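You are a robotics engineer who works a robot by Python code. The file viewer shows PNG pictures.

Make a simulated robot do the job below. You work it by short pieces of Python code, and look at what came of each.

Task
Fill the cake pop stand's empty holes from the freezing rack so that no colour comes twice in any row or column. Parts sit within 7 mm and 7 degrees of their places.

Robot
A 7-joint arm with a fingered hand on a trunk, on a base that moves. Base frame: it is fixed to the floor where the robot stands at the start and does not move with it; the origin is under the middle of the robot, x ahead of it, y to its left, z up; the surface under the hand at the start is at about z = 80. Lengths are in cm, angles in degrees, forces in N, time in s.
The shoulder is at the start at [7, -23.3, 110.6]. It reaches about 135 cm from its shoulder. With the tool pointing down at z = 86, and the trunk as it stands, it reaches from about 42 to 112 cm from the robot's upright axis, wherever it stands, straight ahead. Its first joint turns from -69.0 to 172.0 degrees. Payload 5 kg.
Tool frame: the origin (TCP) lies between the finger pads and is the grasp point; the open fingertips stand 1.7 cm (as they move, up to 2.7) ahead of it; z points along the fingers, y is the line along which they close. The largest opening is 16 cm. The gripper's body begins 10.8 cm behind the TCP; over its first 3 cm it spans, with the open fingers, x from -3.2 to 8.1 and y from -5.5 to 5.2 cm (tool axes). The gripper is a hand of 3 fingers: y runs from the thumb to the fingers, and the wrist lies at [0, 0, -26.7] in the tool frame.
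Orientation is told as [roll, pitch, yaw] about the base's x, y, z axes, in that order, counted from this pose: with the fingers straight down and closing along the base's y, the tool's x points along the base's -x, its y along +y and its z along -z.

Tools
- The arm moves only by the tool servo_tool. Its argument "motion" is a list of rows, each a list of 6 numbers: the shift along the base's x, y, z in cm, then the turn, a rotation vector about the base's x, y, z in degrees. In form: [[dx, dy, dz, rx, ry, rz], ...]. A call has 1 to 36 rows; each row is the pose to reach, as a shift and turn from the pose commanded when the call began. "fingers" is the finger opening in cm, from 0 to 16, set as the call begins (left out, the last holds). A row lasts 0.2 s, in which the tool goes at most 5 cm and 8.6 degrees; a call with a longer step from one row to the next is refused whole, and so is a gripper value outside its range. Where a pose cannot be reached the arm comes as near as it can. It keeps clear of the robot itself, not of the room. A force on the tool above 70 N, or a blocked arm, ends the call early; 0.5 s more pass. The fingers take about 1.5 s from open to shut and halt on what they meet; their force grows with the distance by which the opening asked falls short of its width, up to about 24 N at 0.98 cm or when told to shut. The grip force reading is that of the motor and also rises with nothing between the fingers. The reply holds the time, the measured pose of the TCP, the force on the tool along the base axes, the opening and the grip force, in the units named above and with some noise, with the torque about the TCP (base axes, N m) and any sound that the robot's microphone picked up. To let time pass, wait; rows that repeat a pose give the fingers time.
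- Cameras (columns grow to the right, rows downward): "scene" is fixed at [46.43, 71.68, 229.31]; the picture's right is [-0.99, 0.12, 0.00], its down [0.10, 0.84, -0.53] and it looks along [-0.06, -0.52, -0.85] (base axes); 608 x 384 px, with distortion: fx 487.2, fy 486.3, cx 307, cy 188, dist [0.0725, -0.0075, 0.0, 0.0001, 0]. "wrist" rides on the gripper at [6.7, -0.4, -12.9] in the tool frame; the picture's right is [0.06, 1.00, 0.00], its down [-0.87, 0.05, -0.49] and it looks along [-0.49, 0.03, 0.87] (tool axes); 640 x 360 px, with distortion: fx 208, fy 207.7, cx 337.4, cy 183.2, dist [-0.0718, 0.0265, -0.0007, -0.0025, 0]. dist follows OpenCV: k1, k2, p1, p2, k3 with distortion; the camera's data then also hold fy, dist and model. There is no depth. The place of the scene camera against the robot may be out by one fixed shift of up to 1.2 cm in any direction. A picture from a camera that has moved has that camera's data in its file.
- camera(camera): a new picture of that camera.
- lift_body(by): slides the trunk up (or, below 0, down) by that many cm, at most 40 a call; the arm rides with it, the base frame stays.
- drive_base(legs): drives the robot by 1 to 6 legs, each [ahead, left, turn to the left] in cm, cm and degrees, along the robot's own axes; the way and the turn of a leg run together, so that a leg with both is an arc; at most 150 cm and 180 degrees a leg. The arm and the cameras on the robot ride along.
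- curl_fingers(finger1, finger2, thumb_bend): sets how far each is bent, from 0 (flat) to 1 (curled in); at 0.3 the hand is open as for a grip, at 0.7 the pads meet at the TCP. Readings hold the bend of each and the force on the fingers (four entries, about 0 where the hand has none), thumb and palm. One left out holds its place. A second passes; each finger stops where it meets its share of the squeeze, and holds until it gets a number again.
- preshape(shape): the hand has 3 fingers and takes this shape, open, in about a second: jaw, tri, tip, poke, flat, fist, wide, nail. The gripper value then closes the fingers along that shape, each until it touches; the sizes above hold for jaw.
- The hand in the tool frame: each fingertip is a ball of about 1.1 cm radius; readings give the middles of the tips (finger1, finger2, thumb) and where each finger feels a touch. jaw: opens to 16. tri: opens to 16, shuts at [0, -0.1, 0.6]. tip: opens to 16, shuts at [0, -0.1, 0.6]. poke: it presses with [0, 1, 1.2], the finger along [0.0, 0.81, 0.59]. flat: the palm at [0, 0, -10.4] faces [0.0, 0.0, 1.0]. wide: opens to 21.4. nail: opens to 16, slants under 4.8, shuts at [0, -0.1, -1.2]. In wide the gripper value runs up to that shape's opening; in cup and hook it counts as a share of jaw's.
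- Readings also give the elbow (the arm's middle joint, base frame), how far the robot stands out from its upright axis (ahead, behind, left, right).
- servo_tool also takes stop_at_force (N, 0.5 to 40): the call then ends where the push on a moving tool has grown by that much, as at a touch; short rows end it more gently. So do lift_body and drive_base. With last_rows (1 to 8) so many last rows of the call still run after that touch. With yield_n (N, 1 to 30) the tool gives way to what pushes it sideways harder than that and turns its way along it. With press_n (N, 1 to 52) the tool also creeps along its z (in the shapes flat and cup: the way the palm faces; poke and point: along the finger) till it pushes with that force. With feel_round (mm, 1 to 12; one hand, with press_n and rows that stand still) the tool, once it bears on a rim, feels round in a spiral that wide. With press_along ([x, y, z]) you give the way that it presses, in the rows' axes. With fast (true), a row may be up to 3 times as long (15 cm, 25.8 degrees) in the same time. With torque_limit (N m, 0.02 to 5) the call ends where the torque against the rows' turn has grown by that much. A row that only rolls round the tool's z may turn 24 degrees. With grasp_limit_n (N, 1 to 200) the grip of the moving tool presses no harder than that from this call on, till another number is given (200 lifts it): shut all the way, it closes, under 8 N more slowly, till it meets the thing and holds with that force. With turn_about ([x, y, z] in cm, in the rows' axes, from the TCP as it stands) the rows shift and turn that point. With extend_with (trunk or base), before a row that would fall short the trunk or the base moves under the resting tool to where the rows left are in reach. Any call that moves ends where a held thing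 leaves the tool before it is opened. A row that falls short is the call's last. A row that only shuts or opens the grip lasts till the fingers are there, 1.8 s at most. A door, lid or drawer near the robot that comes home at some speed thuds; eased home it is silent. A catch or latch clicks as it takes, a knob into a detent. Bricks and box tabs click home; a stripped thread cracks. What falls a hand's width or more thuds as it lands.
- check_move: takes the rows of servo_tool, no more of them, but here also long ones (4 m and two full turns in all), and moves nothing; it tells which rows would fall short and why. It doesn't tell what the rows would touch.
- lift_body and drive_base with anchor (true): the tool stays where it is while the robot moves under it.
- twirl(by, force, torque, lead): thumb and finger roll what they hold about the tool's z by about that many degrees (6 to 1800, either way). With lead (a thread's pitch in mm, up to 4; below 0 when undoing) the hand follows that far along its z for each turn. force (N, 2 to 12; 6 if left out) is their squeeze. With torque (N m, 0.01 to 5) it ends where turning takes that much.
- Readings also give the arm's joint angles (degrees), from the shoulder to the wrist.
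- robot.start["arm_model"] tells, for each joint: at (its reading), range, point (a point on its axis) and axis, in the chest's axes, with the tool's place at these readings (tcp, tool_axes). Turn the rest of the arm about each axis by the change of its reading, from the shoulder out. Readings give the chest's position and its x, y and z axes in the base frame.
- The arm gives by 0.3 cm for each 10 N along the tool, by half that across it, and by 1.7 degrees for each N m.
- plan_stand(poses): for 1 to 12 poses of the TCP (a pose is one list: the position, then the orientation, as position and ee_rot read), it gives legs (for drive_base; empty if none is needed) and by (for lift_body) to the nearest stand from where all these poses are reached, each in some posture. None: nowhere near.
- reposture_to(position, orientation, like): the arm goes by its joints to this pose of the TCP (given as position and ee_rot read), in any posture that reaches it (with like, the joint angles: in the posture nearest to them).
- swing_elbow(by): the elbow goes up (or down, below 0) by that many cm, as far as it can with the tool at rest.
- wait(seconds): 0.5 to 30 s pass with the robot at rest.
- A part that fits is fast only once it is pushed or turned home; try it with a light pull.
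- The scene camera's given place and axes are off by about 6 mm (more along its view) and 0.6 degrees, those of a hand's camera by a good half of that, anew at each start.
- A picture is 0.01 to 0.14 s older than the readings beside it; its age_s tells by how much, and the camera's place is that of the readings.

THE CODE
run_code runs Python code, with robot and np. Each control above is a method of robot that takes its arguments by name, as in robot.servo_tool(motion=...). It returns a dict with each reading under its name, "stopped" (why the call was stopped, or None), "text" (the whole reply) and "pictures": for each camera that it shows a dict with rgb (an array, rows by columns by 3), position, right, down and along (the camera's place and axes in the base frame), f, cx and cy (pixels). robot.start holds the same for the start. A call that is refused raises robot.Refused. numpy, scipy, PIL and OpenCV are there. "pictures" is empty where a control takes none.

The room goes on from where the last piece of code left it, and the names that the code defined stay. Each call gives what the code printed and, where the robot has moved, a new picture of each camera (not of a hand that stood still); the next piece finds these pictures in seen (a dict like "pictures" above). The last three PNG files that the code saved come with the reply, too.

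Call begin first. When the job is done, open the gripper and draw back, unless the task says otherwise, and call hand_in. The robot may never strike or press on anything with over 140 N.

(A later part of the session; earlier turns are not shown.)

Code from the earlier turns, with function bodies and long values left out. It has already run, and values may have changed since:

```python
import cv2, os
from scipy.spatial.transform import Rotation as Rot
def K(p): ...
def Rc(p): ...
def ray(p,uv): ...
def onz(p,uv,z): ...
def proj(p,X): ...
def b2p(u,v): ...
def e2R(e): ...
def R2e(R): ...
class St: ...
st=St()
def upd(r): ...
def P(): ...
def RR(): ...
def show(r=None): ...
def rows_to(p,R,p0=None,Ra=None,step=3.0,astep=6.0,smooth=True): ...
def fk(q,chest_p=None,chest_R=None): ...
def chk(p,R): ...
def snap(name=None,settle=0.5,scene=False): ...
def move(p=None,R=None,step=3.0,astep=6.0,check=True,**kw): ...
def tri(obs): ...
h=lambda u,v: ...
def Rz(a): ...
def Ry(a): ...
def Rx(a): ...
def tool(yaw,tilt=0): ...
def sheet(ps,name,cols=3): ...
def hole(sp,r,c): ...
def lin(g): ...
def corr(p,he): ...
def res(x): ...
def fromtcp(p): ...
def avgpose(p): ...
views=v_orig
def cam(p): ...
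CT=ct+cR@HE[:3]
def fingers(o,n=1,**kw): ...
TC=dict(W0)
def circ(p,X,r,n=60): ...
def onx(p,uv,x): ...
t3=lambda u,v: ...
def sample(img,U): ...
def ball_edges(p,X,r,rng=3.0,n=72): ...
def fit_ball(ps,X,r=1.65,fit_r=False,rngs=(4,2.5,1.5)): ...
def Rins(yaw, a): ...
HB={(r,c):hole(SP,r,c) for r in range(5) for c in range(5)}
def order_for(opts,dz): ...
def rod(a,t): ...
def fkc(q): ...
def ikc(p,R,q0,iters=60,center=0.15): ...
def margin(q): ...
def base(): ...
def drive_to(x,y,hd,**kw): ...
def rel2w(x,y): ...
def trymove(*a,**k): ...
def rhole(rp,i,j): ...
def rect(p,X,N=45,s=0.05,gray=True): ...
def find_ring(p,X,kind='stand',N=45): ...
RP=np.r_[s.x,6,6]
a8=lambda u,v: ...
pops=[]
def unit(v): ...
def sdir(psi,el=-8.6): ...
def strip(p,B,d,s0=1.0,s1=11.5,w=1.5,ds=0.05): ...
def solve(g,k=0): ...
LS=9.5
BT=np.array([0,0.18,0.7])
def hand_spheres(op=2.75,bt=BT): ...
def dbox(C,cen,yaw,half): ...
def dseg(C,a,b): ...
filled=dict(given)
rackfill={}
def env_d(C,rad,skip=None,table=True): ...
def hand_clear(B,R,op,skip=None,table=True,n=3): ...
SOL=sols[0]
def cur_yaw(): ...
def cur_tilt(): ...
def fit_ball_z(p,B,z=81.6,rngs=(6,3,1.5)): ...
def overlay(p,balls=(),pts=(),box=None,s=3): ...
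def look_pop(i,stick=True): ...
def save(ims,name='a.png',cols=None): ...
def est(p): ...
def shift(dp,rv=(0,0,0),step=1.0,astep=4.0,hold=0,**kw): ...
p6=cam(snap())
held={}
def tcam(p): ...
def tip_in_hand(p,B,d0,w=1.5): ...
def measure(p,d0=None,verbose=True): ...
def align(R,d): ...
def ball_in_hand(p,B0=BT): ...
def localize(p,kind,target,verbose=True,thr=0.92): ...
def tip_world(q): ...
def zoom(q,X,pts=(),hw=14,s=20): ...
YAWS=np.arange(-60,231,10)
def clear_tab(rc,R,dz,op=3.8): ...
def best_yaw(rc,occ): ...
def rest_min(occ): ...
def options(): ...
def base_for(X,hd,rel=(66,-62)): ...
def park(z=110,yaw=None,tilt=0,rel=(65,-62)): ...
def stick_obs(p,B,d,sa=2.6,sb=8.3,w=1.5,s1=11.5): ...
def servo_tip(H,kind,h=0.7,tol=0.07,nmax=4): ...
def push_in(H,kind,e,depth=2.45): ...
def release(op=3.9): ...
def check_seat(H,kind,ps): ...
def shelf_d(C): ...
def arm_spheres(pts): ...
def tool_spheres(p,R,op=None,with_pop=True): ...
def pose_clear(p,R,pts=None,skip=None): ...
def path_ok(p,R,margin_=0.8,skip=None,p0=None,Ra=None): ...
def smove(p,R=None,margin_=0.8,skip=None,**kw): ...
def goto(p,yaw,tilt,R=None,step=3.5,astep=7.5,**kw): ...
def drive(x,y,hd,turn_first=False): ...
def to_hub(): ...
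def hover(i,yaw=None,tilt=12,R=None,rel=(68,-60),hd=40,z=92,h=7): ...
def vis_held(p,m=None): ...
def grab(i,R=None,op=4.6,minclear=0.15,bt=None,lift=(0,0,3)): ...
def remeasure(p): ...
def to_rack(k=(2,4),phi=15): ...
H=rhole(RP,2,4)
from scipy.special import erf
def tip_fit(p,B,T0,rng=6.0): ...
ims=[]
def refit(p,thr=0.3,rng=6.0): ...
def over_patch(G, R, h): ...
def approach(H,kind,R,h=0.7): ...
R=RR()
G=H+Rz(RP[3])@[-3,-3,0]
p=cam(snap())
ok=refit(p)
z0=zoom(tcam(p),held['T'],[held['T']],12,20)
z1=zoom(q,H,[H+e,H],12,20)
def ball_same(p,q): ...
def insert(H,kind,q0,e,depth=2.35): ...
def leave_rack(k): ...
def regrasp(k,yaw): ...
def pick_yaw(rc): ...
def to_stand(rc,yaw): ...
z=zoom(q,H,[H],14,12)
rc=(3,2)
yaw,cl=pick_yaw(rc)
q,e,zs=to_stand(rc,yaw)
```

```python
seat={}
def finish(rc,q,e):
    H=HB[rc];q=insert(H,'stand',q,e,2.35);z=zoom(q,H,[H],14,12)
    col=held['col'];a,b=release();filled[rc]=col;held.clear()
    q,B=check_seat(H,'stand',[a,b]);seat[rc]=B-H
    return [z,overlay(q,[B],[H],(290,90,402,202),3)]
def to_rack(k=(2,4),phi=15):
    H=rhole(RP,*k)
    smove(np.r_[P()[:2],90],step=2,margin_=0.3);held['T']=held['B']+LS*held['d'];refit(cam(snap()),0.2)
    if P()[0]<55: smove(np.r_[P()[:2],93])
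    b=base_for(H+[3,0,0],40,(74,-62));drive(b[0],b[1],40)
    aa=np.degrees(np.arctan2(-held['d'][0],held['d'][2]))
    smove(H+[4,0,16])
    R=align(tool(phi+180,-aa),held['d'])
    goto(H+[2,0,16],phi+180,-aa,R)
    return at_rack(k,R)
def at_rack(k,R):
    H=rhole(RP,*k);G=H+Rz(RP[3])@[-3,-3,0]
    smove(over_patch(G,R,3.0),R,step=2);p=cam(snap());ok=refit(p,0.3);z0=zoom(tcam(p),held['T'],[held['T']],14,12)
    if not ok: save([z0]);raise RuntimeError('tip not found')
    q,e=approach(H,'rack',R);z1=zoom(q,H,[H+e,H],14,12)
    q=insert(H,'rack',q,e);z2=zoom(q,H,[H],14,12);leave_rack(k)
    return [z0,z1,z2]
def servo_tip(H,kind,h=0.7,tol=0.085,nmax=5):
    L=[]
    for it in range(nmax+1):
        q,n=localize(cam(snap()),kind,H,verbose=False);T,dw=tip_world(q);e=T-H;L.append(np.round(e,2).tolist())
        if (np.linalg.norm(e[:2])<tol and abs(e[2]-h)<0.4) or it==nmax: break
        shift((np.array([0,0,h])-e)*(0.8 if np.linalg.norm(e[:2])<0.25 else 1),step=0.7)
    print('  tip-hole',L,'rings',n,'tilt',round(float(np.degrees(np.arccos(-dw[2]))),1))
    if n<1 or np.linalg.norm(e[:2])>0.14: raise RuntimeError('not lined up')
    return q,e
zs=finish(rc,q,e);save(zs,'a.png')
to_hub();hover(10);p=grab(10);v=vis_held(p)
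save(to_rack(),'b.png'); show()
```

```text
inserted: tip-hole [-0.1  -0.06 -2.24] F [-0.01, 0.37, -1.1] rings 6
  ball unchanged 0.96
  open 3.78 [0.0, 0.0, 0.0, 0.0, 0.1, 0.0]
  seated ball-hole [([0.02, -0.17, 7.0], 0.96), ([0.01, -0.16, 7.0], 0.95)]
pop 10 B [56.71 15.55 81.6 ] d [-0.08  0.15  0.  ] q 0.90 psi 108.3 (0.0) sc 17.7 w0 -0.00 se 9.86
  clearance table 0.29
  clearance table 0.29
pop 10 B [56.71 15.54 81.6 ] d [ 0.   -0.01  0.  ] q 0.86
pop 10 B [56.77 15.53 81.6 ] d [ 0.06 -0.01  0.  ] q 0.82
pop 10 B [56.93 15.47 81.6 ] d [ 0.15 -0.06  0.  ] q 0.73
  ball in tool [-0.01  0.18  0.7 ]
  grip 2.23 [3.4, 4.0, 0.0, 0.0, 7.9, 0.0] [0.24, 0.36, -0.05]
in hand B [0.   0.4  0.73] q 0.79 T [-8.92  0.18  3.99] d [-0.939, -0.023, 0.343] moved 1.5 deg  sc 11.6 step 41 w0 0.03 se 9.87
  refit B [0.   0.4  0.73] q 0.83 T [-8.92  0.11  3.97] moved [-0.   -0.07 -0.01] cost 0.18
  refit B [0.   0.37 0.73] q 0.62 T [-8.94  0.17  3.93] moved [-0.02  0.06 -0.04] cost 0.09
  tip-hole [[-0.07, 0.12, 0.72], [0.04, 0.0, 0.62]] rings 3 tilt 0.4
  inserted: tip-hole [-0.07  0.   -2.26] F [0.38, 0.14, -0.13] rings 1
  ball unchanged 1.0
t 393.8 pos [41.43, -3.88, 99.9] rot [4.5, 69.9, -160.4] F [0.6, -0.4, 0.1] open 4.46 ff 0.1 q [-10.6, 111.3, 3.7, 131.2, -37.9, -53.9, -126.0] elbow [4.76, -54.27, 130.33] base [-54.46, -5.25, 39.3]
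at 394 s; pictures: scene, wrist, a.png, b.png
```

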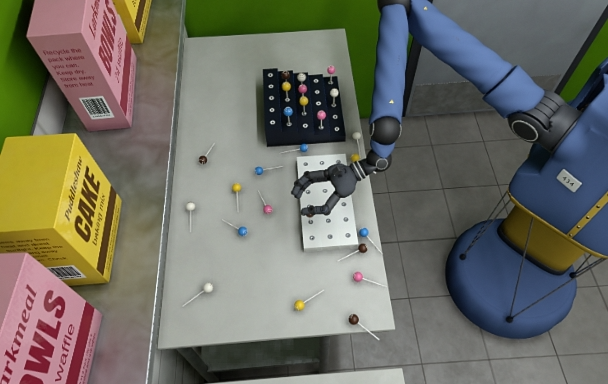

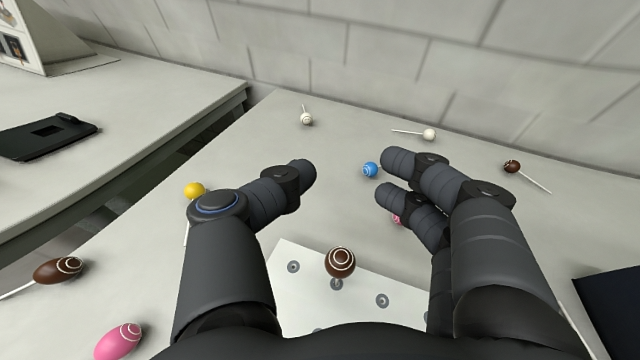

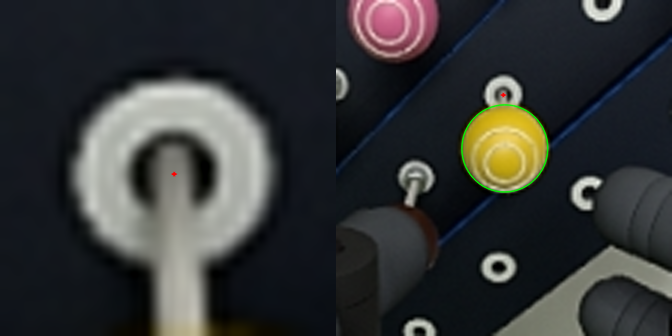

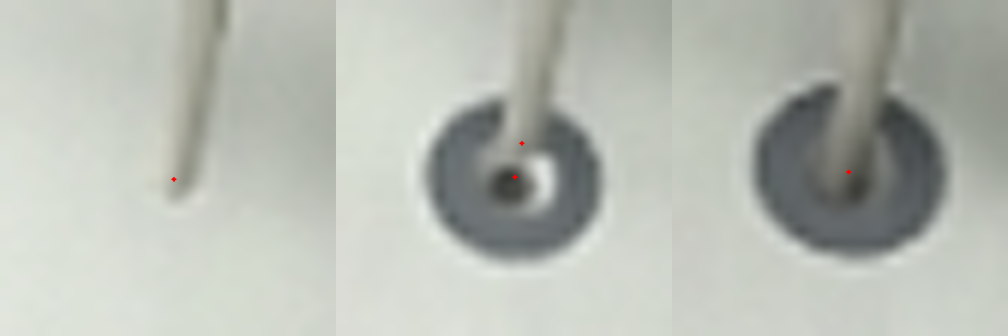

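```python
def finish(rc,q,e):
    H=HB[rc];q=insert(H,'stand',q,e,2.45);z=zoom(q,H,[H],14,12)
    col=held['col'];a,b=release();filled[rc]=col;held.clear()
    q,B=check_seat(H,'stand',[a,b]);seat[rc]=B-H
    return [z,overlay(q,[B],[H],(290,90,402,202),3)]
def rack_to_stand(rc,k=(2,4)):
    assert rackfill[k]==SOL[rc]
    yaw,cl=pick_yaw(rc);print('hole',rc,SOL[rc],'yaw',yaw,'room',round(cl,2))
    regrasp(k,90);q,e,zs=to_stand(rc,yaw);return zs+finish(rc,q,e)
save(rack_to_stand((2,4)));show()
print([(a,b,c,d) for a,b,c,d,_ in options()])
```

```text
hole (2, 4) brown yaw 40 room 0.97
  ball-hole [0.23 0.19 7.05] 0.86 in tool [-0.26 -0.2   5.02]
  ball-hole [0.23 0.17 7.05] 0.9 in tool [0.03 0.12 1.71]
  grip 2.32 [2.8, 3.4, 0.0, 0.0, 6.4, 0.0] [-0.13, -0.29, 0.11]
  refit B [0.   0.4  0.56] q 0.65 T [ 0.33  0.52 10.05] moved [ 0.1   0.01 -0.14] cost 0.07
  tip-hole [[0.1, 0.03, 0.77], [0.03, 0.06, 0.71]] rings 4 tilt 0.3
  inserted: tip-hole [-0.05  0.01 -2.46] F [-0.15, -0.68, 1.45] rings 2
  ball unchanged 0.94
  open 3.83 [0.0, 0.0, 0.0, 0.1, 0.1, 0.0]
code28:22: RuntimeWarning: invalid value encountered in arcsin
  X=np.r_[v[:2],z]-o;D=np.linalg.norm(X);return (np.arccos(np.clip(d@X/D,-1,1))-np.arcsin(v[2]/D))*208
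  seated ball-hole [([0.02, -0.22, 7.0], 0.67), ([-0.05, -0.27, 7.0], 0.77)]
t 437.4 pos [36.49, -44.44, 102.97] rot [-0.8, -2.3, 40.2] F [0.1, 0.1, -0.1] open 3.83 ff 0.0 q [-14.6, 134.6, 5.5, 101.0, -63.4, 38.2, -0.8] elbow [-8.28, -53.02, 148.43] base [-39.54, 5.82, 10.4]
[(1.09, (4, 4), 'white', 3.52), (1.09, (4, 2), 'brown', 3.5), (1.09, (4, 1), 'pink', 3.52), (1.09, (4, 0), 'yellow', 5.7), (1.09, (3, 3), 'pink', 1.09), (1.09, (3, 0), 'white', 3.26), (1.09, (2, 0), 'blue', 2.72), (1.09, (1, 3), 'white', 1.24), (1.09, (0, 4), 'yellow', 3.42), (1.09, (0, 3), 'brown', 3.2), (1.09, (0, 1), 'blue', 2.46), (0.63, (4, 3), 'blue', 3.5), (0.63, (1, 2), 'blue', 2.49), (0.63, (1, 1), 'yellow', 2.8), (0.63, (1, 0), 'brown', 3.52)]
at 437 s; pictures: scene, wrist, a.png
```

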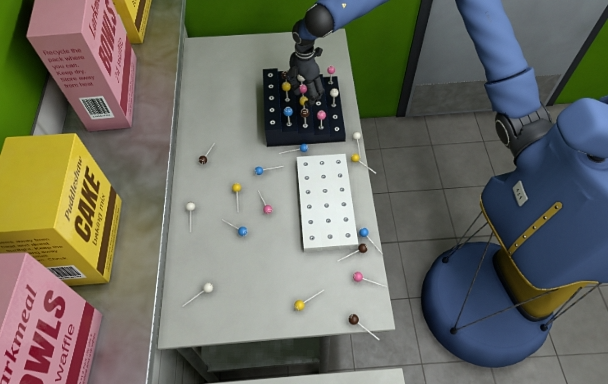

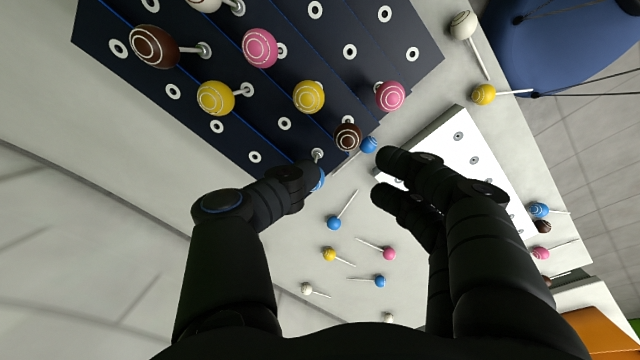

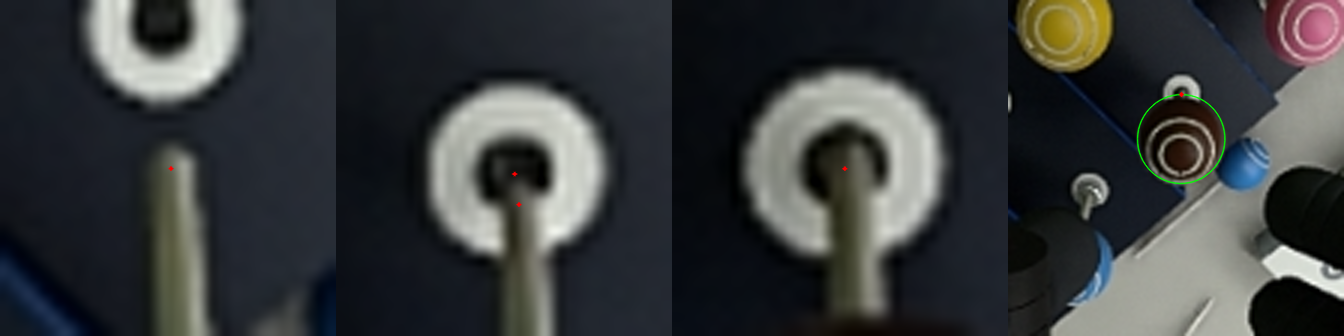

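```python
def cycle(i,rc,name='a.png',**kw):
    assert pops[i]['col']==SOL[rc] and not pops[i].get('gone') and not held and not rackfill
    print('=== pop',i,'->',rc)
    to_hub();p0=hover(i,**kw);p=grab(i)
    z=[overlay(tcam(p),[held['B']],[held['T']],(290,135,402,247),3)]
    z+=to_rack()[1:];z+=rack_to_stand(rc)[1:];save(z,name)
cycle(13,(3,3));show()
```

```text
=== pop 13 -> (3, 3)
pop 13 B [26.12 15.41 81.6 ] d [ 0.04 -0.04  0.  ] q 0.86 psi 156.1 (0.6) sc 13.1 w0 -0.03 se 9.92
  clearance table 0.29
  clearance table 0.29
pop 13 B [26.02 15.54 81.6 ] d [-0.11  0.13  0.  ] q 0.90
pop 13 B [26.06 15.45 81.6 ] d [ 0.05 -0.09  0.  ] q 0.85
pop 13 B [26.12 15.51 81.6 ] d [0.06 0.06 0.  ] q 0.85
  ball in tool [0.02 0.19 0.65]
  grip 2.13 [2.8, 3.9, 0.1, 0.0, 6.5, 0.1] [-0.28, -0.1, 0.74]
in hand B [0.   0.37 0.69] q 0.79 T [-8.94  0.07  3.88] d [-0.941, -0.031, 0.336] moved 2.2 deg  sc 17.6 step 108 w0 0.00 se 9.84
  refit B [0.   0.36 0.66] q 0.75 T [-8.93  0.1   3.89] moved [0.01 0.03 0.01] cost 0.02
  refit B [0.   0.37 0.71] q 0.47 T [-8.88  0.12  4.07] moved [0.05 0.02 0.19] cost 0.09
  tip-hole [[0.11, 0.03, 0.6], [-0.01, 0.09, 0.68], [-0.08, 0.01, 0.65]] rings 3 tilt 0.4
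  inserted: tip-hole [-0.12  0.03 -2.19] F [-0.07, -0.12, -0.72] rings 2
  ball unchanged 0.97
hole (3, 3) pink yaw 90 room 1.09
  ball-hole [0.21 0.22 7.05] 0.92 in tool [-0.25 -0.09  4.65]
  ball-hole [0.22 0.19 7.05] 0.9 in tool [0.1  0.29 1.84]
  grip 2.43 [3.3, 1.7, 0.0, 0.1, 4.8, 0.0] [0.11, 0.02, 0.26]
  refit B [0.  0.1 0.7] q 0.61 T [ 0.34  0.38 10.19] moved [ 0.1  -0.07 -0.01] cost 0.67
  refit B [0.   0.11 0.71] q 0.64 T [ 0.32  0.37 10.2 ] moved [ 0.08 -0.07  0.01] cost 0.09
  tip-hole [[0.07, 0.1, 0.58], [-0.01, 0.03, 0.8]] rings 3 tilt 0.5
  inserted: tip-hole [-0.1   0.04 -2.41] F [0.04, -0.19, 2.27] rings 3
  ball unchanged 0.88
  open 3.86 [0.0, 0.1, 0.0, 0.1, 0.0, 0.1]
  seated ball-hole [([-0.21, -0.06, 7.0], 0.85), ([-0.21, -0.07, 7.0], 0.93)]
t 536.4 pos [41.9, -50.39, 104.62] rot [-1.9, -1.6, 90.2] F [-0.2, 0.0, 0.4] open 3.86 ff 0.2 q [-12.9, 134.5, 5.6, 101.2, -65.2, 39.6, -51.5] elbow [-2.92, -59.31, 148.92] base [-32.99, -0.71, 9.8]
at 536 s; pictures: scene, wrist
```

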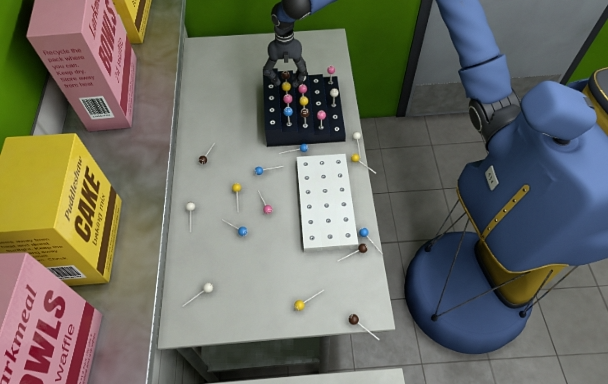

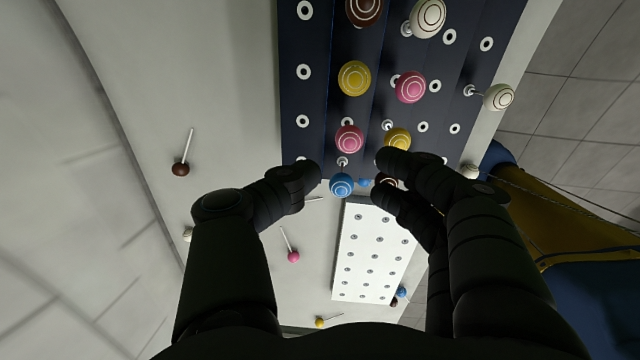

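```python
def cycle(i,rc,name='a.png',**kw):
    assert pops[i]['col']==SOL[rc] and not pops[i].get('gone') and not held and not rackfill
    print('=== pop',i,'->',rc)
    to_hub();p0=hover(i,**kw);p=grab(i)
    z=[overlay(tcam(p),[held['B']],[held['T']],(290,135,402,247),3)]
    z+=to_rack()[2:];z+=rack_to_stand(rc)[2:];save([cv2.resize(a,(224,224),interpolation=cv2.INTER_AREA) for a in z],name)
cycle(8,(1,3));show()
```

```text
=== pop 8 -> (1, 3)
pop 8 B [73.72 13.35 81.6 ] d [-0.18 -0.09  0.  ] q 0.89 psi 29.1 (-0.3) sc 15.3 w0 0.05 se 9.76
  clearance table 0.29
  clearance table 0.29
pop 8 B [73.81 13.32 81.6 ] d [ 0.1  -0.03  0.  ] q 0.88
pop 8 B [73.68 13.34 81.6 ] d [-0.13  0.02  0.  ] q 0.82
pop 8 B [73.73 13.32 81.6 ] d [ 0.05 -0.02  0.  ] q 0.74
  ball in tool [-0.06  0.11  0.66]
  grip 2.22 [2.9, 3.1, 0.0, 0.0, 5.4, 0.0] [0.09, -0.11, 0.91]
in hand B [0.  0.3 0.7] q 0.56 T [-8.87 -0.04  4.09] d [-0.933, -0.035, 0.357] moved 1.8 deg  sc 7.5 step 27 w0 0.00 se 9.88
  refit B [0.   0.3  0.71] q 0.67 T [-8.88 -0.02  4.07] moved [-0.01  0.02 -0.02] cost 0.06
  refit B [0.   0.29 0.69] q 0.51 T [-8.83  0.01  4.18] moved [0.05 0.03 0.11] cost 0.07
  tip-hole [[0.04, -0.01, 0.65]] rings 3 tilt 0.3
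  inserted: tip-hole [ 0.03  0.06 -2.17] F [0.14, 0.44, -0.18] rings 1
  ball unchanged 0.98
hole (1, 3) white yaw 140 room 1.24
  ball-hole [0.22 0.2  7.05] 0.78 in tool [-0.17 -0.29  4.53]
  ball-hole [0.21 0.18 7.05] 0.86 in tool [-0.05  0.3   1.92]
  grip 2.12 [2.3, 3.1, 0.2, 0.1, 5.4, 0.0] [-0.13, 0.31, 0.17]
  refit B [-0.    0.3   1.09] q 0.61 T [ 0.24  0.58 10.58] moved [-0.01  0.1   0.39] cost 0.77
  refit B [-0.    0.3   1.08] q 0.60 T [ 0.25  0.6  10.57] moved [0.   0.12 0.38] cost 0.12
  tip-hole [[-0.04, 0.04, 0.61]] rings 3 tilt 0.1
  inserted: tip-hole [ 0.04 -0.05 -2.49] F [-0.3, -0.23, 0.18] rings 3
  ball unchanged 0.99
  open 3.8 [0.0, 0.1, 0.0, 0.0, 0.1, 0.0]
  seated ball-hole [([0.05, 0.05, 7.0], 0.55), ([-0.07, 0.14, 7.0], 0.57)]
t 637.1 pos [30.39, -49.77, 101.9] rot [-1.8, -1.3, 139.9] F [0.3, 0.6, -0.1] open 3.8 ff 0.1 q [-17.7, 135.0, 7.6, 99.8, -63.4, 40.2, -100.3] elbow [-13.16, -58.88, 148.06] base [-45.98, -0.25, 9.3]
at 637 s; pictures: scene, wrist, a.png
```

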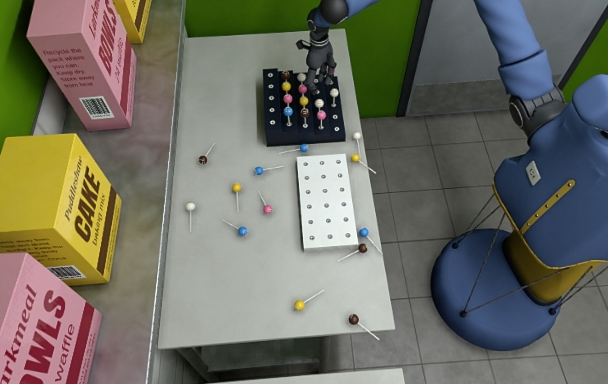

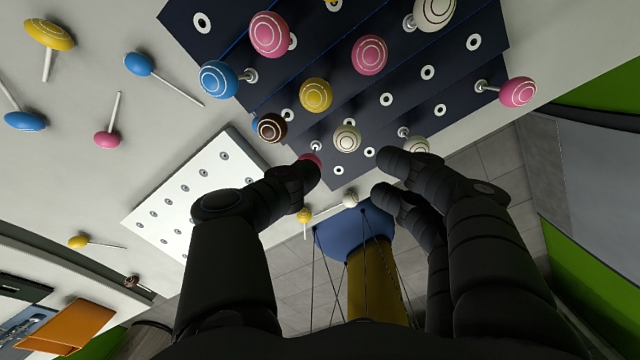

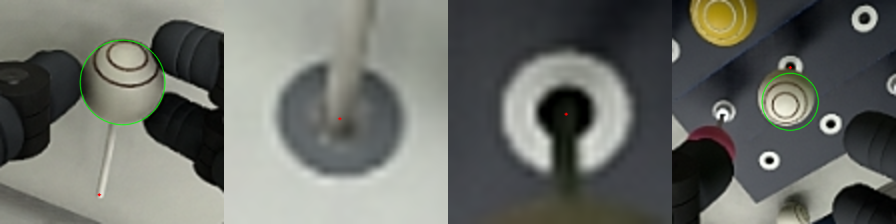

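```python
for i in(0,2,11): pops[i]['psi']%=360
cycle(6,(1,2),'a.png');cycle(2,(0,1),'b.png');show()
```

```text
=== pop 6 -> (1, 2)
pop 6 B [62.01 -5.26 81.6 ] d [0.03 0.06 0.  ] q 0.89 psi -40.8 (0.9) sc 14.9 w0 0.01 se 9.75
  clearance table 0.29
  clearance table 0.29
pop 6 B [61.91 -5.27 81.6 ] d [-0.1  -0.01  0.  ] q 0.84
pop 6 B [62.06 -5.29 81.6 ] d [ 0.14 -0.02  0.  ] q 0.68
pop 6 B [62.06 -5.26 81.6 ] d [0.   0.03 0.  ] q 0.68
  ball in tool [-0.03  0.17  0.81]
  grip 2.28 [3.2, 2.7, 0.0, 0.0, 6.4, 0.0] [-0.15, 0.1, 0.09]
in hand B [0.   0.2  0.83] q 0.65 T [-8.63  0.31  4.79] d [-0.909, 0.012, 0.417] moved 4.0 deg  sc 13.5 step 12 w0 0.00 se 9.99
  refit B [0.   0.2  0.81] q 0.53 T [-8.57  0.32  4.91] moved [0.06 0.   0.12] cost 0.71
Traceback (most recent call last):
  File "code48", line 16, in to_rack
    goto(H+[2,0,16],phi+180,-aa,R)
    ~~~~^^^^^^^^^^^^^^^^^^^^^^^^^^
  File "code41", line 43, in goto
    r=smove(p0+(p-p0)*f,Rk,step=step,astep=astep,**kw)
  File "code41", line 35, in smove
    p=np.array(p,float);R=RR() if R is None else R;path_ok(p,R,margin_,skip);r=move(p,R,**kw)
                                                                               ~~~~^^^^^^^^^^
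  File "code7", line 10, in move
    raise RuntimeError('unreachable: '+c['text'])
RuntimeError: unreachable: would fall short: row 6, 7, 8, 9 (row 6: joint 2, 5 at its end (1 is at the shoulder); short by 0.1 cm and 7.0 degrees; another posture of the arm reaches the last pose; with extend_with the robot looks for a place from which the rows are in reach)
fingertips at the last pose, as now bent (base frame): [[39.5, -6.4, 99.3], [40.0, -3.8, 98.0], [44.2, -6.0, 98.7]]
at 672 s; pictures: scene, wrist
```

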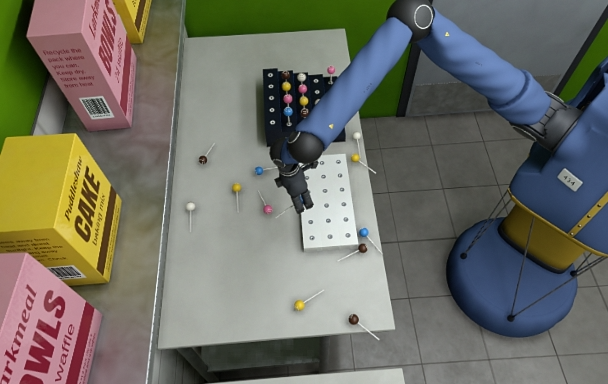

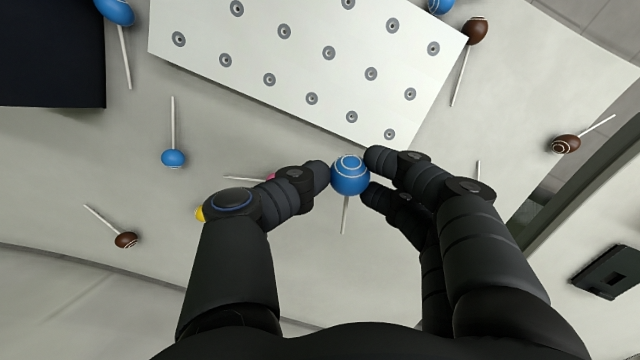

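```python
def to_rack(k=(2,4),phi=15,resume=False):
    H=rhole(RP,*k)
    if not resume:
        held['d']=held.get('d0',held['d']);held['T']=held['B']+LS*held['d']
        smove(np.r_[P()[:2],90],step=2,margin_=0.3);refit(cam(snap()),0.2)
        if P()[0]<55: smove(np.r_[P()[:2],93])
        b=base_for(H+[3,0,0],40,(74,-62));drive(b[0],b[1],40)
        smove(H+[4,0,16])
    aa=np.degrees(np.arctan2(-held['d'][0],held['d'][2]))
    if abs(cur_yaw()-phi-180)>60: goto(H+[4,0,16],phi+180-30,0)
    R=align(tool(phi+180,-aa),held['d'])
    goto(H+[2,0,16],phi+180,-aa,R)
    return at_rack(k,R)
_grab=grab
def grab(i,R=None,**kw):
    R_=tool(pops[i]['psi'],12) if R is None else R
    p=_grab(i,R,**kw);held['d0']=R_.T@sdir(pops[i]['psi']);return p
held['d']=np.array([-0.937,0.01,0.351]);held['T']=held['B']+LS*held['d'];refit(cam(snap()),0.25)
z=to_rack(resume=True)[1:];z+=rack_to_stand((1,2))[2:];save(z,'a.png')
cycle(2,(0,1),'b.png');show()
```

```text
refit B [0.   0.18 0.79] q 0.64 T [-8.92  0.25  4.07] moved [-0.02 -0.05 -0.1 ] cost 0.10
  refit B [0.   0.17 0.8 ] q 0.51 T [-8.94  0.2   4.02] moved [-0.02 -0.05 -0.04] cost 0.07
  tip-hole [[-0.06, 0.04, 0.68]] rings 3 tilt 0.5
  inserted: tip-hole [-0.05 -0.02 -2.4 ] F [0.09, 0.08, 0.11] rings 2
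  ball unchanged 1.0
hole (1, 2) blue yaw 140 room 1.12
  ball-hole [0.22 0.22 7.05] 0.89 in tool [-0.3   0.04  4.58]
  ball-hole [0.23 0.23 7.05] 0.9 in tool [0.01 0.1  1.95]
  grip 2.21 [3.0, 2.1, 0.0, 0.0, 5.4, 0.0] [-0.31, 0.17, 0.5]
  refit B [0.   0.35 0.82] q 0.58 T [ 0.11  0.48 10.32] moved [-0.19 -0.02  0.12] cost 0.24
  tip-hole [[-0.09, -0.11, 0.54], [0.07, 0.0, 0.73]] rings 3 tilt 0.1
  inserted: tip-hole [-0.03  0.11 -2.38] F [0.52, -0.61, -0.25] rings 2
  ball unchanged 0.98
  open 3.87 [0.0, 0.0, 0.0, 0.0, 0.0, 0.0]
  seated ball-hole [([-0.23, 0.23, 7.0], 0.85), ([-0.2, 0.22, 7.0], 0.77)]
=== pop 2 -> (0, 1)
pop 2 B [ 55.07 -29.44  81.6 ] d [ 0.04 -0.    0.  ] q 0.90 psi 191.5 (0.8) sc 17.9 w0 -0.04 se 9.80
  clearance table 0.29
  clearance table 0.29
pop 2 B [ 55.1  -29.44  81.6 ] d [ 0.03 -0.    0.  ] q 0.89
pop 2 B [ 55.09 -29.42  81.6 ] d [-0.01  0.02  0.  ] q 0.82
pop 2 B [ 55.14 -29.4   81.6 ] d [0.05 0.02 0.  ] q 0.88
  ball in tool [0.07 0.14 0.66]
  grip 2.33 [3.2, 2.8, 0.0, 0.1, 5.3, 0.1] [0.08, -0.25, 0.69]
in hand B [-0.    0.44  0.76] q 0.62 T [-8.88  0.08  4.11] d [-0.935, -0.038, 0.352] moved 2.3 deg  sc 14.8 step 117 w0 -0.04 se 9.87
  refit B [-0.    0.44  0.76] q 0.60 T [-8.62  0.09  4.73] moved [ 0.27 -0.35  0.63] cost 0.35
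  refit B [0.   0.43 0.8 ] q 0.57 T [-8.83  0.19  4.3 ] moved [ 0.07 -0.25  0.2 ] cost 0.06
  tip-hole [[-0.03, 0.06, 0.73]] rings 3 tilt 0.1
  inserted: tip-hole [ 0.04  0.   -2.19] F [0.25, -0.43, -0.07] rings 2
  ball unchanged 0.94
hole (0, 1) blue yaw 80 room 2.17
  ball-hole [0.23 0.18 7.05] 0.89 in tool [-0.19 -0.01  4.83]
  ball-hole [0.23 0.19 7.05] 0.86 in tool [0.04 0.07 1.91]
  grip 2.26 [2.9, 3.3, 0.0, 0.1, 6.1, 0.0] [-0.06, -0.09, 0.02]
  refit B [-0.    0.25  1.11] q 0.62 T [ 0.51  0.35 10.6 ] moved [ 0.3  -0.14  0.41] cost 0.88
  refit B [-0.    0.21  0.99] q 0.68 T [ 0.32  0.51 10.48] moved [0.11 0.01 0.28] cost 0.14
  tip-hole [[0.03, -0.11, 0.72], [-0.04, 0.02, 0.76]] rings 3 tilt 0.6
  inserted: tip-hole [ 0.01  0.19 -2.44] F [0.17, -0.6, 0.0] rings 3
  ball unchanged 0.97
  open 3.85 [0.0, 0.0, 0.1, 0.0, 0.0, 0.1]
  seated ball-hole [([0.11, 0.23, 7.0], 0.73), ([0.09, 0.2, 7.0], 0.86)]
t 836.4 pos [23.62, -61.6, 99.99] rot [-1.8, -1.4, 80.2] F [0.0, -0.1, -0.5] open 3.85 ff 0.0 q [-16.2, 132.2, 7.3, 102.1, -64.0, 35.4, -39.4] elbow [-19.95, -72.24, 146.26] base [-52.4, -12.49, 10.1]
at 836 s; pictures: scene, wrist, a.png, b.png
```

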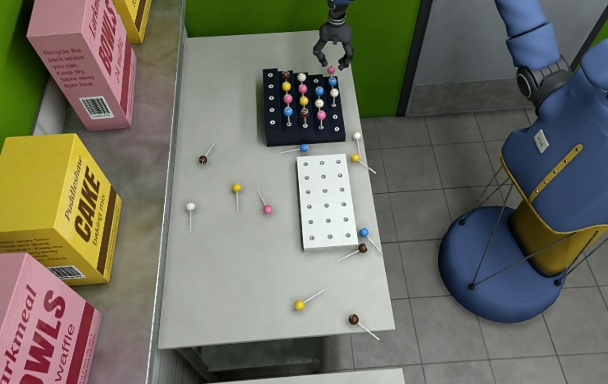

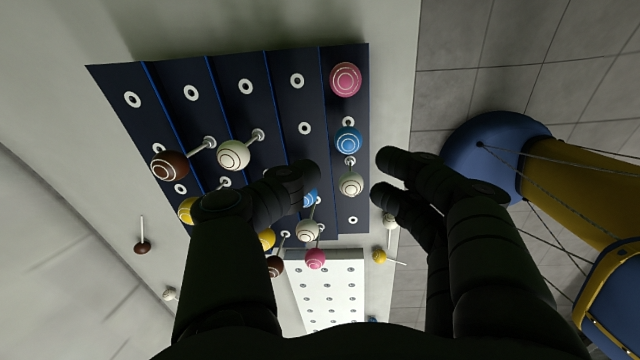

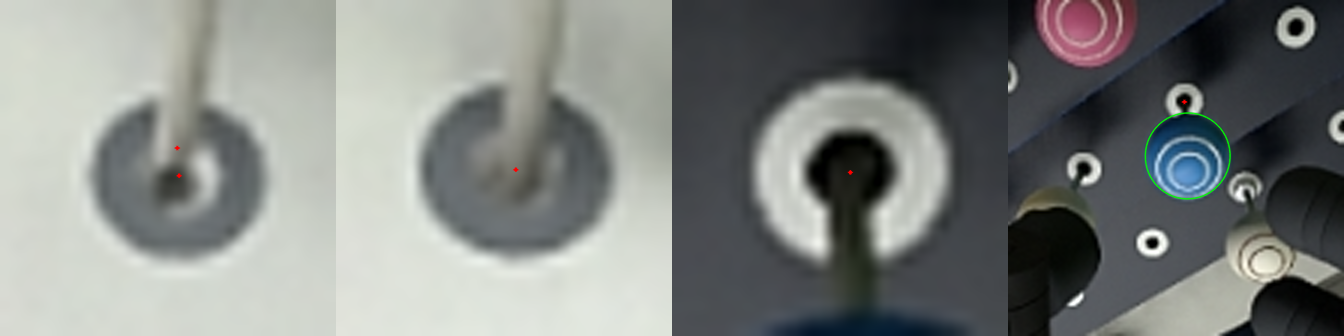

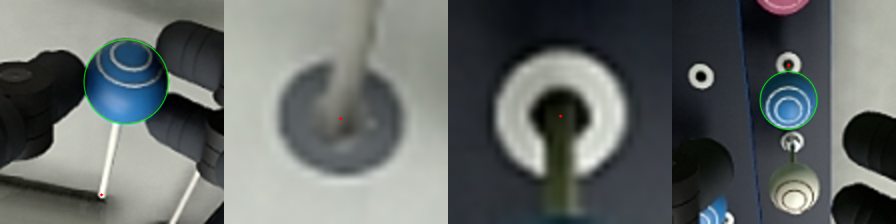

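```python
import io,contextlib
def quiet(f,*a,**k):
    buf=io.StringIO()
    try:
        with contextlib.redirect_stdout(buf): r=f(*a,**k)
    except BaseException:
        print(buf.getvalue());raise
    print('\n'.join(l for l in buf.getvalue().split('\n') if any(w in l for w in('===','hole (','grip','inserted','unchanged','seated','STOP','SOUND','again'))));return r
quiet(cycle,3,(1,1),'a.png')
print([(a,b,c,d) for a,b,c,d,_ in options()])
quiet(cycle,11,(4,0),'b.png');show()
```

```text
=== pop 3 -> (1, 1)
pop 3 B [ 63.39 -23.19  81.6 ] d [-0.05  0.04  0.  ] q 0.81 psi 89.9 (-0.2) sc 25.3 w0 0.04 se 9.90
  clearance table 0.29
  clearance table 0.29
pop 3 B [ 63.46 -23.22  81.6 ] d [ 0.07 -0.03  0.  ] q 0.85
pop 3 B [ 63.5  -23.25  81.6 ] d [ 0.04 -0.03  0.  ] q 0.88
pop 3 B [ 63.47 -23.06  81.6 ] d [-0.03  0.2   0.  ] q 0.86
  ball in tool [-0.09  0.24  0.87]
  grip 2.38 [2.2, 3.0, 0.1, 0.0, 5.5, 0.0] [-0.3, 0.32, 0.38]
in hand B [0.   0.04 0.68] q 0.85 T [-8.99  0.2   3.76] d [-0.946, 0.017, 0.324] moved 2.1 deg  sc 10.6 step 44 w0 0.03 se 9.86
  refit B [0.   0.04 0.68] q 0.82 T [-8.99  0.13  3.76] moved [-0.09  0.09 -0.26] cost 0.09
  refit B [0.   0.05 0.71] q 0.47 T [-8.95  0.18  3.89] moved [0.03 0.06 0.12] cost 0.06
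  tip-hole [[-0.02, 0.07, 0.69]] rings 3 tilt 0.5
STOPPED: stopped in row 8: the force on the tool changed by as much as was asked; the commanded pose now lies on the row's line, as far along as the tool got
  inserted: tip-hole [-0.19  0.12  0.15] F [-0.07, 0.18, 1.79] rings 1
  ball unchanged 0.99

Traceback (most recent call last):
  File "code51", line 7, in cycle
    z+=to_rack()[2:];z+=rack_to_stand(rc)[2:];save([cv2.resize(a,(224,224),interpolation=cv2.INTER_AREA) for a in z],name)
       ~~~~~~~^^
  File "code53", line 14, in to_rack
    return at_rack(k,R)
  File "code48", line 23, in at_rack
    q=insert(H,'rack',q,e);z2=zoom(q,H,[H],14,12);leave_rack(k)
  File "code47", line 17, in insert
    if e2[2]>-2.0 or s<0.7: raise RuntimeError('not in')
                            ^^^^^^^^^^^^^^^^^^^^^^^^^^^^
RuntimeError: not in
at 881 s; pictures: scene, wrist
```

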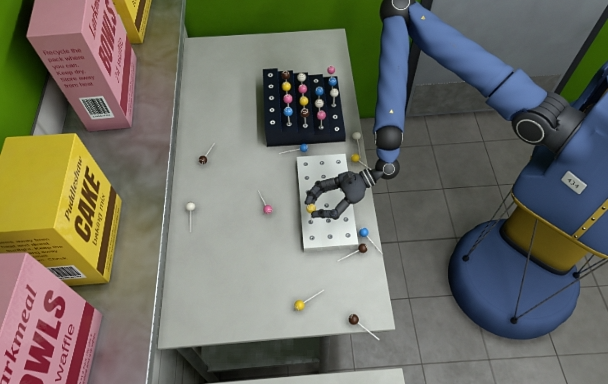

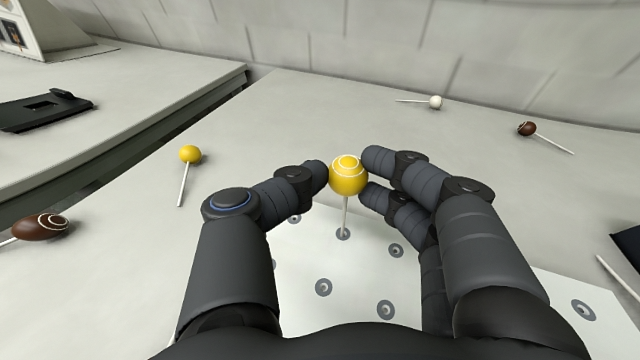

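```python
_insert=insert
def insert(H,kind,q0,e,depth=2.35):
    for tr in range(4):
        q,e2=push_in(H,kind,e,depth)
        if e2[2]<-0.7: break
        print('  again: on the rim, lifting');shift([0,0,0.8],step=0.4)
        if ball_same(q0,cam(snap()))<0.8: raise RuntimeError('pop turned')
        q0,e=servo_tip(H,kind,0.45,0.06)
    for tries in range(2):
        if e2[2]>-2.1 and e2[2]<-0.3 and abs(st.r['mean force'][2])<1.5:
            shift([0,0,-(depth+e2[2])],step=0.1,stop_at_force=4);q,n=localize(cam(snap()),kind,H,verbose=False);e2=tip_world(q)[0]-H;print('  again',e2,st.r['mean force'])
    s=ball_same(q0,q);print('  ball unchanged',round(s,2))
    if e2[2]>-2.0 or s<0.7: raise RuntimeError('not in')
    return q
H=rhole(RP,2,4);z0=zoom(cam(views[-1]),H,[H],14,12)
shift([0,0,2.5],step=0.5);z=[z0]+at_rack((2,4),RR())
save(z,'a.png')
```

```text
refit B [0.   0.05 0.71] q 0.43 T [-9.    0.21  3.73] moved [-0.05  0.03 -0.15] cost 0.06
  tip-hole [[0.13, -0.03, 0.73], [0.03, -0.05, 0.59]] rings 3 tilt 0.6
  inserted: tip-hole [-0.   -0.1  -2.27] F [-0.41, 0.16, -0.5] rings 1
  ball unchanged 0.89
at 901 s; pictures: scene, wrist, a.png
```

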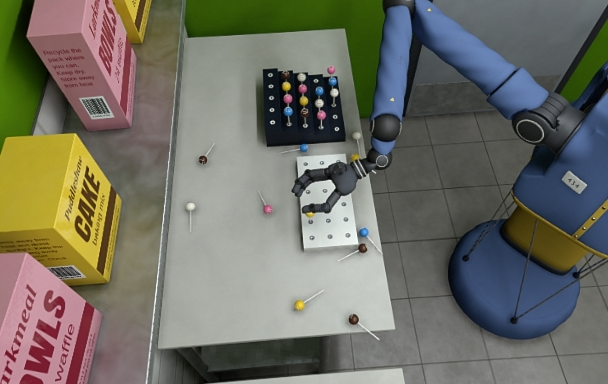

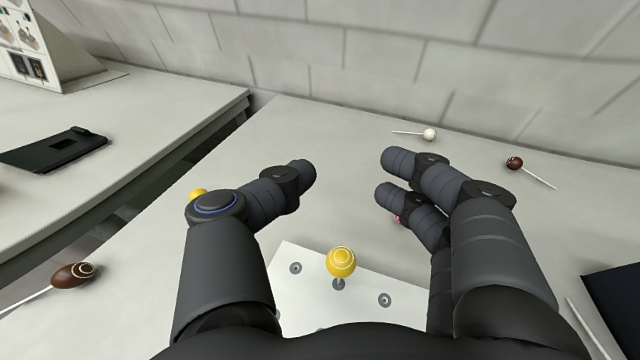

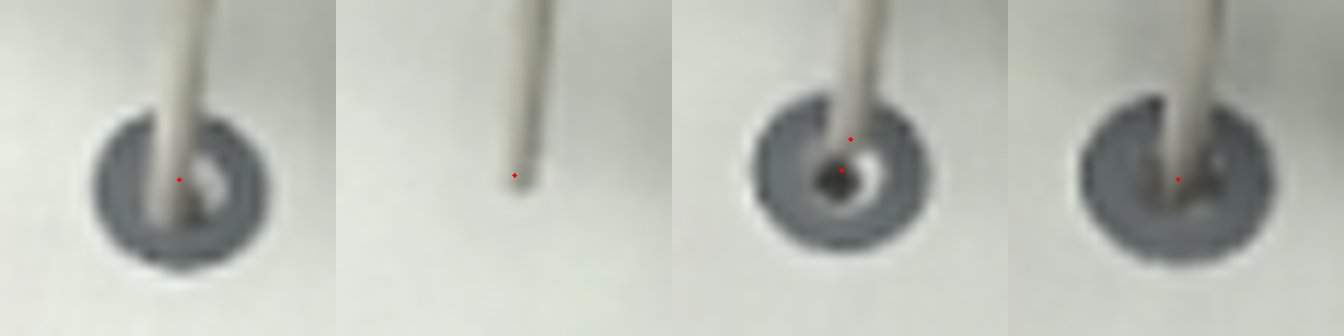

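```python
save(quiet(rack_to_stand,(1,1))[1:],'a.png')
print([(a,b,c,d) for a,b,c,d,_ in options()])
quiet(cycle,11,(4,0),'b.png');show()
```

```text
hole (1, 1) yellow yaw 140 room 1.12
  grip 2.3 [3.3, 3.7, 0.1, 0.0, 6.1, 0.1] [-1.1, -0.17, 0.14]
  inserted: tip-hole [ 0.03  0.08 -2.47] F [-0.05, -0.15, 0.02] rings 2
  ball unchanged 0.97
  seated ball-hole [([-0.07, 0.06, 7.0], 0.86), ([-0.04, 0.02, 7.0], 0.89)]
[(1.16, (4, 4), 'white', 3.5), (1.16, (4, 3), 'blue', 3.5), (1.16, (4, 2), 'brown', 3.5), (1.16, (4, 1), 'pink', 3.52), (1.16, (1, 0), 'brown', 1.7), (1.16, (0, 3), 'brown', 1.16), (1.12, (4, 0), 'yellow', 5.7), (1.12, (3, 0), 'white', 3.26), (1.12, (2, 0), 'blue', 2.72), (0.63, (0, 4), 'yellow', 3.26)]
=== pop 11 -> (4, 0)
pop 11 B [45.67 22.53 81.6 ] d [ 0.07 -0.04  0.  ] q 0.79 psi 208.5 (0.1) sc 19.2 w0 -0.06 se 9.85
  clearance table 0.29
  clearance table 0.29
pop 11 B [45.75 22.58 81.6 ] d [0.07 0.05 0.  ] q 0.84
pop 11 B [45.74 22.55 81.6 ] d [-0.01 -0.03  0.  ] q 0.86
pop 11 B [45.8  22.63 81.6 ] d [0.06 0.07 0.  ] q 0.86
  ball in tool [-0.06  0.2   0.65]
  grip 2.22 [2.7, 4.1, 0.1, 0.1, 7.2, 0.0] [-0.36, -0.02, -0.04]
in hand B [0.   0.16 0.55] q 0.71 T [-8.91  0.03  3.84] d [-0.938, -0.014, 0.346] moved 0.8 deg  sc 8.9 step 54 w0 -0.06 se 9.88
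  refit B [0.   0.16 0.55] q 0.75 T [-8.92  0.11  3.81] moved [-0.03 -0.05 -0.08] cost 0.07
  refit B [0.   0.14 0.56] q 0.57 T [-8.93  0.06  3.79] moved [-0.01 -0.05 -0.02] cost 0.10
  tip-hole [[0.09, 0.07, 0.67], [-0.04, 0.05, 0.75]] rings 3 tilt 0.4
  inserted: tip-hole [-0.11  0.11 -2.27] F [-0.07, -0.07, 0.08] rings 1
  ball unchanged 0.95
hole (4, 0) yellow yaw 70 room 2.57

Traceback (most recent call last):
  File "code47", line 28, in regrasp
    goto(B-R@BT+[0,0,9],yaw,0)
    ~~~~^^^^^^^^^^^^^^^^^^^^^^
  File "code41", line 43, in goto
    r=smove(p0+(p-p0)*f,Rk,step=step,astep=astep,**kw)
  File "code41", line 35, in smove
    p=np.array(p,float);R=RR() if R is None else R;path_ok(p,R,margin_,skip);r=move(p,R,**kw)
                                                                               ~~~~^^^^^^^^^^
  File "code7", line 10, in move
    raise RuntimeError('unreachable: '+c['text'])
RuntimeError: unreachable: would fall short: row 8, 9 (row 8: joint 3, 5 at its end (1 is at the shoulder); short by 0.5 cm and 8.0 degrees; another posture of the arm reaches the last pose; with extend_with the robot looks for a place from which the rows are in reach)
fingertips at the last pose, as now bent (base frame): [[39.3, -8.2, 100.1], [37.3, -6.8, 98.3], [42.4, -2.0, 99.3]]
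at 1000 s; pictures: scene, wrist, a.png
```

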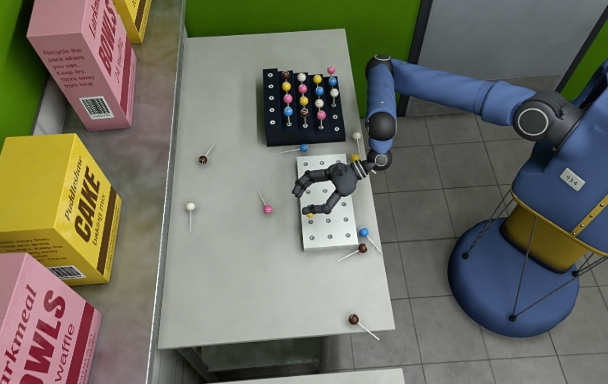

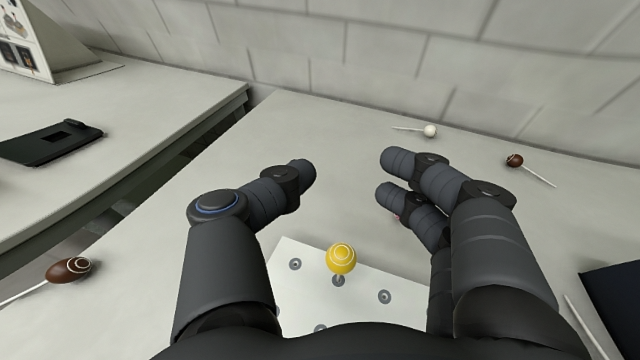

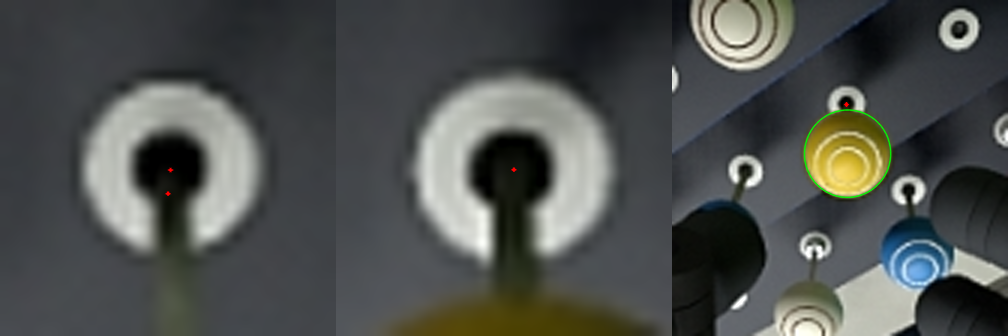

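```python
show()
for v in views[-16:]: print(v['tcp'],v['q'],fk(v['q'])[2][3].round(0))
```

```text
t 1000.3 pos [41.13, -4.2, 99.75] rot [0.0, 70.0, -164.7] F [0.2, 0.2, -0.5] open 4.47 ff 0.1 q [21.4, 76.4, -3.4, 129.3, -66.4, -58.7, -140.0] elbow [6.12, -55.73, 99.47] base [-55.57, -5.54, 39.7]
[ 29.59 -61.87  96.24] [-18.9, 131.0, 6.9, 102.2, -62.1, 34.7, -98.6] [  4. -41. 145.]
[ 29.6  -61.73  93.1 ] [-20.8, 129.7, 6.8, 103.3, -60.2, 32.1, -97.4] [  5. -41. 143.]
[ 29.41 -61.82  96.61] [-18.7, 131.1, 6.9, 102.3, -62.2, 34.8, -98.7] [  4. -41. 145.]
[ 29.55 -61.79 101.41] [-16.4, 133.7, 6.7, 100.2, -64.3, 39.0, -100.6] [  2. -40. 147.]
[45.86 22.69 89.08] [-34.1, 137.3, 9.2, 95.3, -62.0, 42.4, -138.3] [  9. -31. 143.]
[45.46 22.86 85.83] [-36.1, 136.0, 9.6, 96.3, -59.9, 40.1, -136.6] [ 10. -31. 141.]
[45.84 22.86 83.2 ] [-38.5, 135.2, 10.5, 95.7, -58.9, 38.6, -136.2] [ 11. -31. 140.]
[45.89 22.87 82.21] [-39.1, 135.0, 10.6, 95.9, -58.3, 37.9, -135.8] [ 12. -31. 139.]
[45.7  22.92 85.12] [-36.7, 135.8, 9.8, 95.9, -59.6, 39.8, -136.6] [ 11. -31. 141.]
[45.79 22.97 90.24] [-33.2, 137.7, 9.0, 94.9, -62.6, 43.5, -138.9] [  9. -31. 144.]
[33.61 -8.22 96.16] [9.5, 107.2, -19.7, 139.5, -32.6, -59.7, -131.4] [  0. -60. 126.]
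[33.61 -8.22 96.16] [9.5, 107.2, -19.7, 139.5, -32.6, -59.7, -131.4] [  0. -60. 126.]
[38.17 -5.26 95.04] [-0.2, 93.4, -1.8, 133.4, -41.6, -60.2, -138.6] [  4. -60. 114.]
[38.26 -5.01 93.74] [4.1, 91.7, -7.2, 133.0, -38.8, -61.1, -142.1] [  4. -60. 112.]
[38.12 -5.15 93.69] [4.2, 91.8, -7.1, 133.2, -39.4, -61.1, -141.6] [  4. -60. 112.]
[38.19 -4.94 90.76] [2.0, 93.4, -12.2, 132.7, -26.4, -62.7, -149.1] [  3. -60. 113.]
at 1000 s; pictures: none, as the robot has not moved
```

```python
r=upd(robot.swing_elbow(by=30));show()
def elbow_guard(zmin=120,to=131):
    z=st.r['elbow'][2]
    if z<zmin:
        upd(robot.swing_elbow(by=float(to-z)));upd(robot.wait(seconds=0.5));print('  again: elbow raised',z,st.r['elbow'][2])
def leave_rack(k):
    fingers(4.6,3);upd(robot.wait(seconds=0.5))
    if st.r['opening']<4.2: raise RuntimeError('did not open')
    rackfill[k]=held['col'];held.clear()
    r=shift([0,0,4.5],step=0.8,stop_at_force=5)
    if r['stopped']: raise RuntimeError('stopped on the way up')
    elbow_guard(115,126);move(P()+[3,1,4.5]);elbow_guard(124,131)
def to_rack(k=(2,4),phi=15,resume=False):
    H=rhole(RP,*k)
    if not resume:
        held['d']=held.get('d0',held['d']);held['T']=held['B']+LS*held['d']
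        smove(np.r_[P()[:2],90],step=2,margin_=0.3);refit(cam(snap()),0.2,held.get('rng',6.))
        if P()[0]<55: smove(np.r_[P()[:2],93])
        b=base_for(H+[6,0,0],40,(74,-62));b[0]-=6;drive(b[0],b[1],40)
        smove(H+[2,0,16])
    aa=np.degrees(np.arctan2(-held['d'][0],held['d'][2]))
    if abs(cur_yaw()-phi-180)>60: goto(H+[2,0,16],phi+180-30,0)
    R=align(tool(phi+180,-aa),held['d'])
    goto(H+[1,0,16],phi+180,-aa,R);elbow_guard()
    return at_rack(k,R)
save(quiet(rack_to_stand,(4,0))[1:],'a.png');show()
```

```text
t 1007.1 pos [41.34, -4.12, 99.46] rot [0.1, 70.0, -164.8] F [-0.5, 0.9, -0.7] open 4.47 ff 0.1 q [112.9, 87.2, -107.3, 129.6, -51.4, -57.0, -135.8] elbow [5.46, -57.9, 113.41] base [-55.57, -5.54, 39.7]
hole (4, 0) yellow yaw 70 room 2.57

Traceback (most recent call last):
  File "code47", line 28, in regrasp
    goto(B-R@BT+[0,0,9],yaw,0)
    ~~~~^^^^^^^^^^^^^^^^^^^^^^
  File "code41", line 43, in goto
    r=smove(p0+(p-p0)*f,Rk,step=step,astep=astep,**kw)
  File "code41", line 35, in smove
    p=np.array(p,float);R=RR() if R is None else R;path_ok(p,R,margin_,skip);r=move(p,R,**kw)
                                                                               ~~~~^^^^^^^^^^
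  File "code7", line 10, in move
    raise RuntimeError('unreachable: '+c['text'])
RuntimeError: unreachable: would fall short: row 8, 9 (row 8: joint 3, 5 at its end (1 is at the shoulder); short by 0.4 cm and 7.0 degrees; another posture of the arm reaches the last pose; with extend_with the robot looks for a place from which the rows are in reach)
fingertips at the last pose, as now bent (base frame): [[39.2, -8.2, 100.3], [37.2, -6.9, 98.5], [42.3, -2.1, 99.5]]
at 1007 s; pictures: scene, wrist
```

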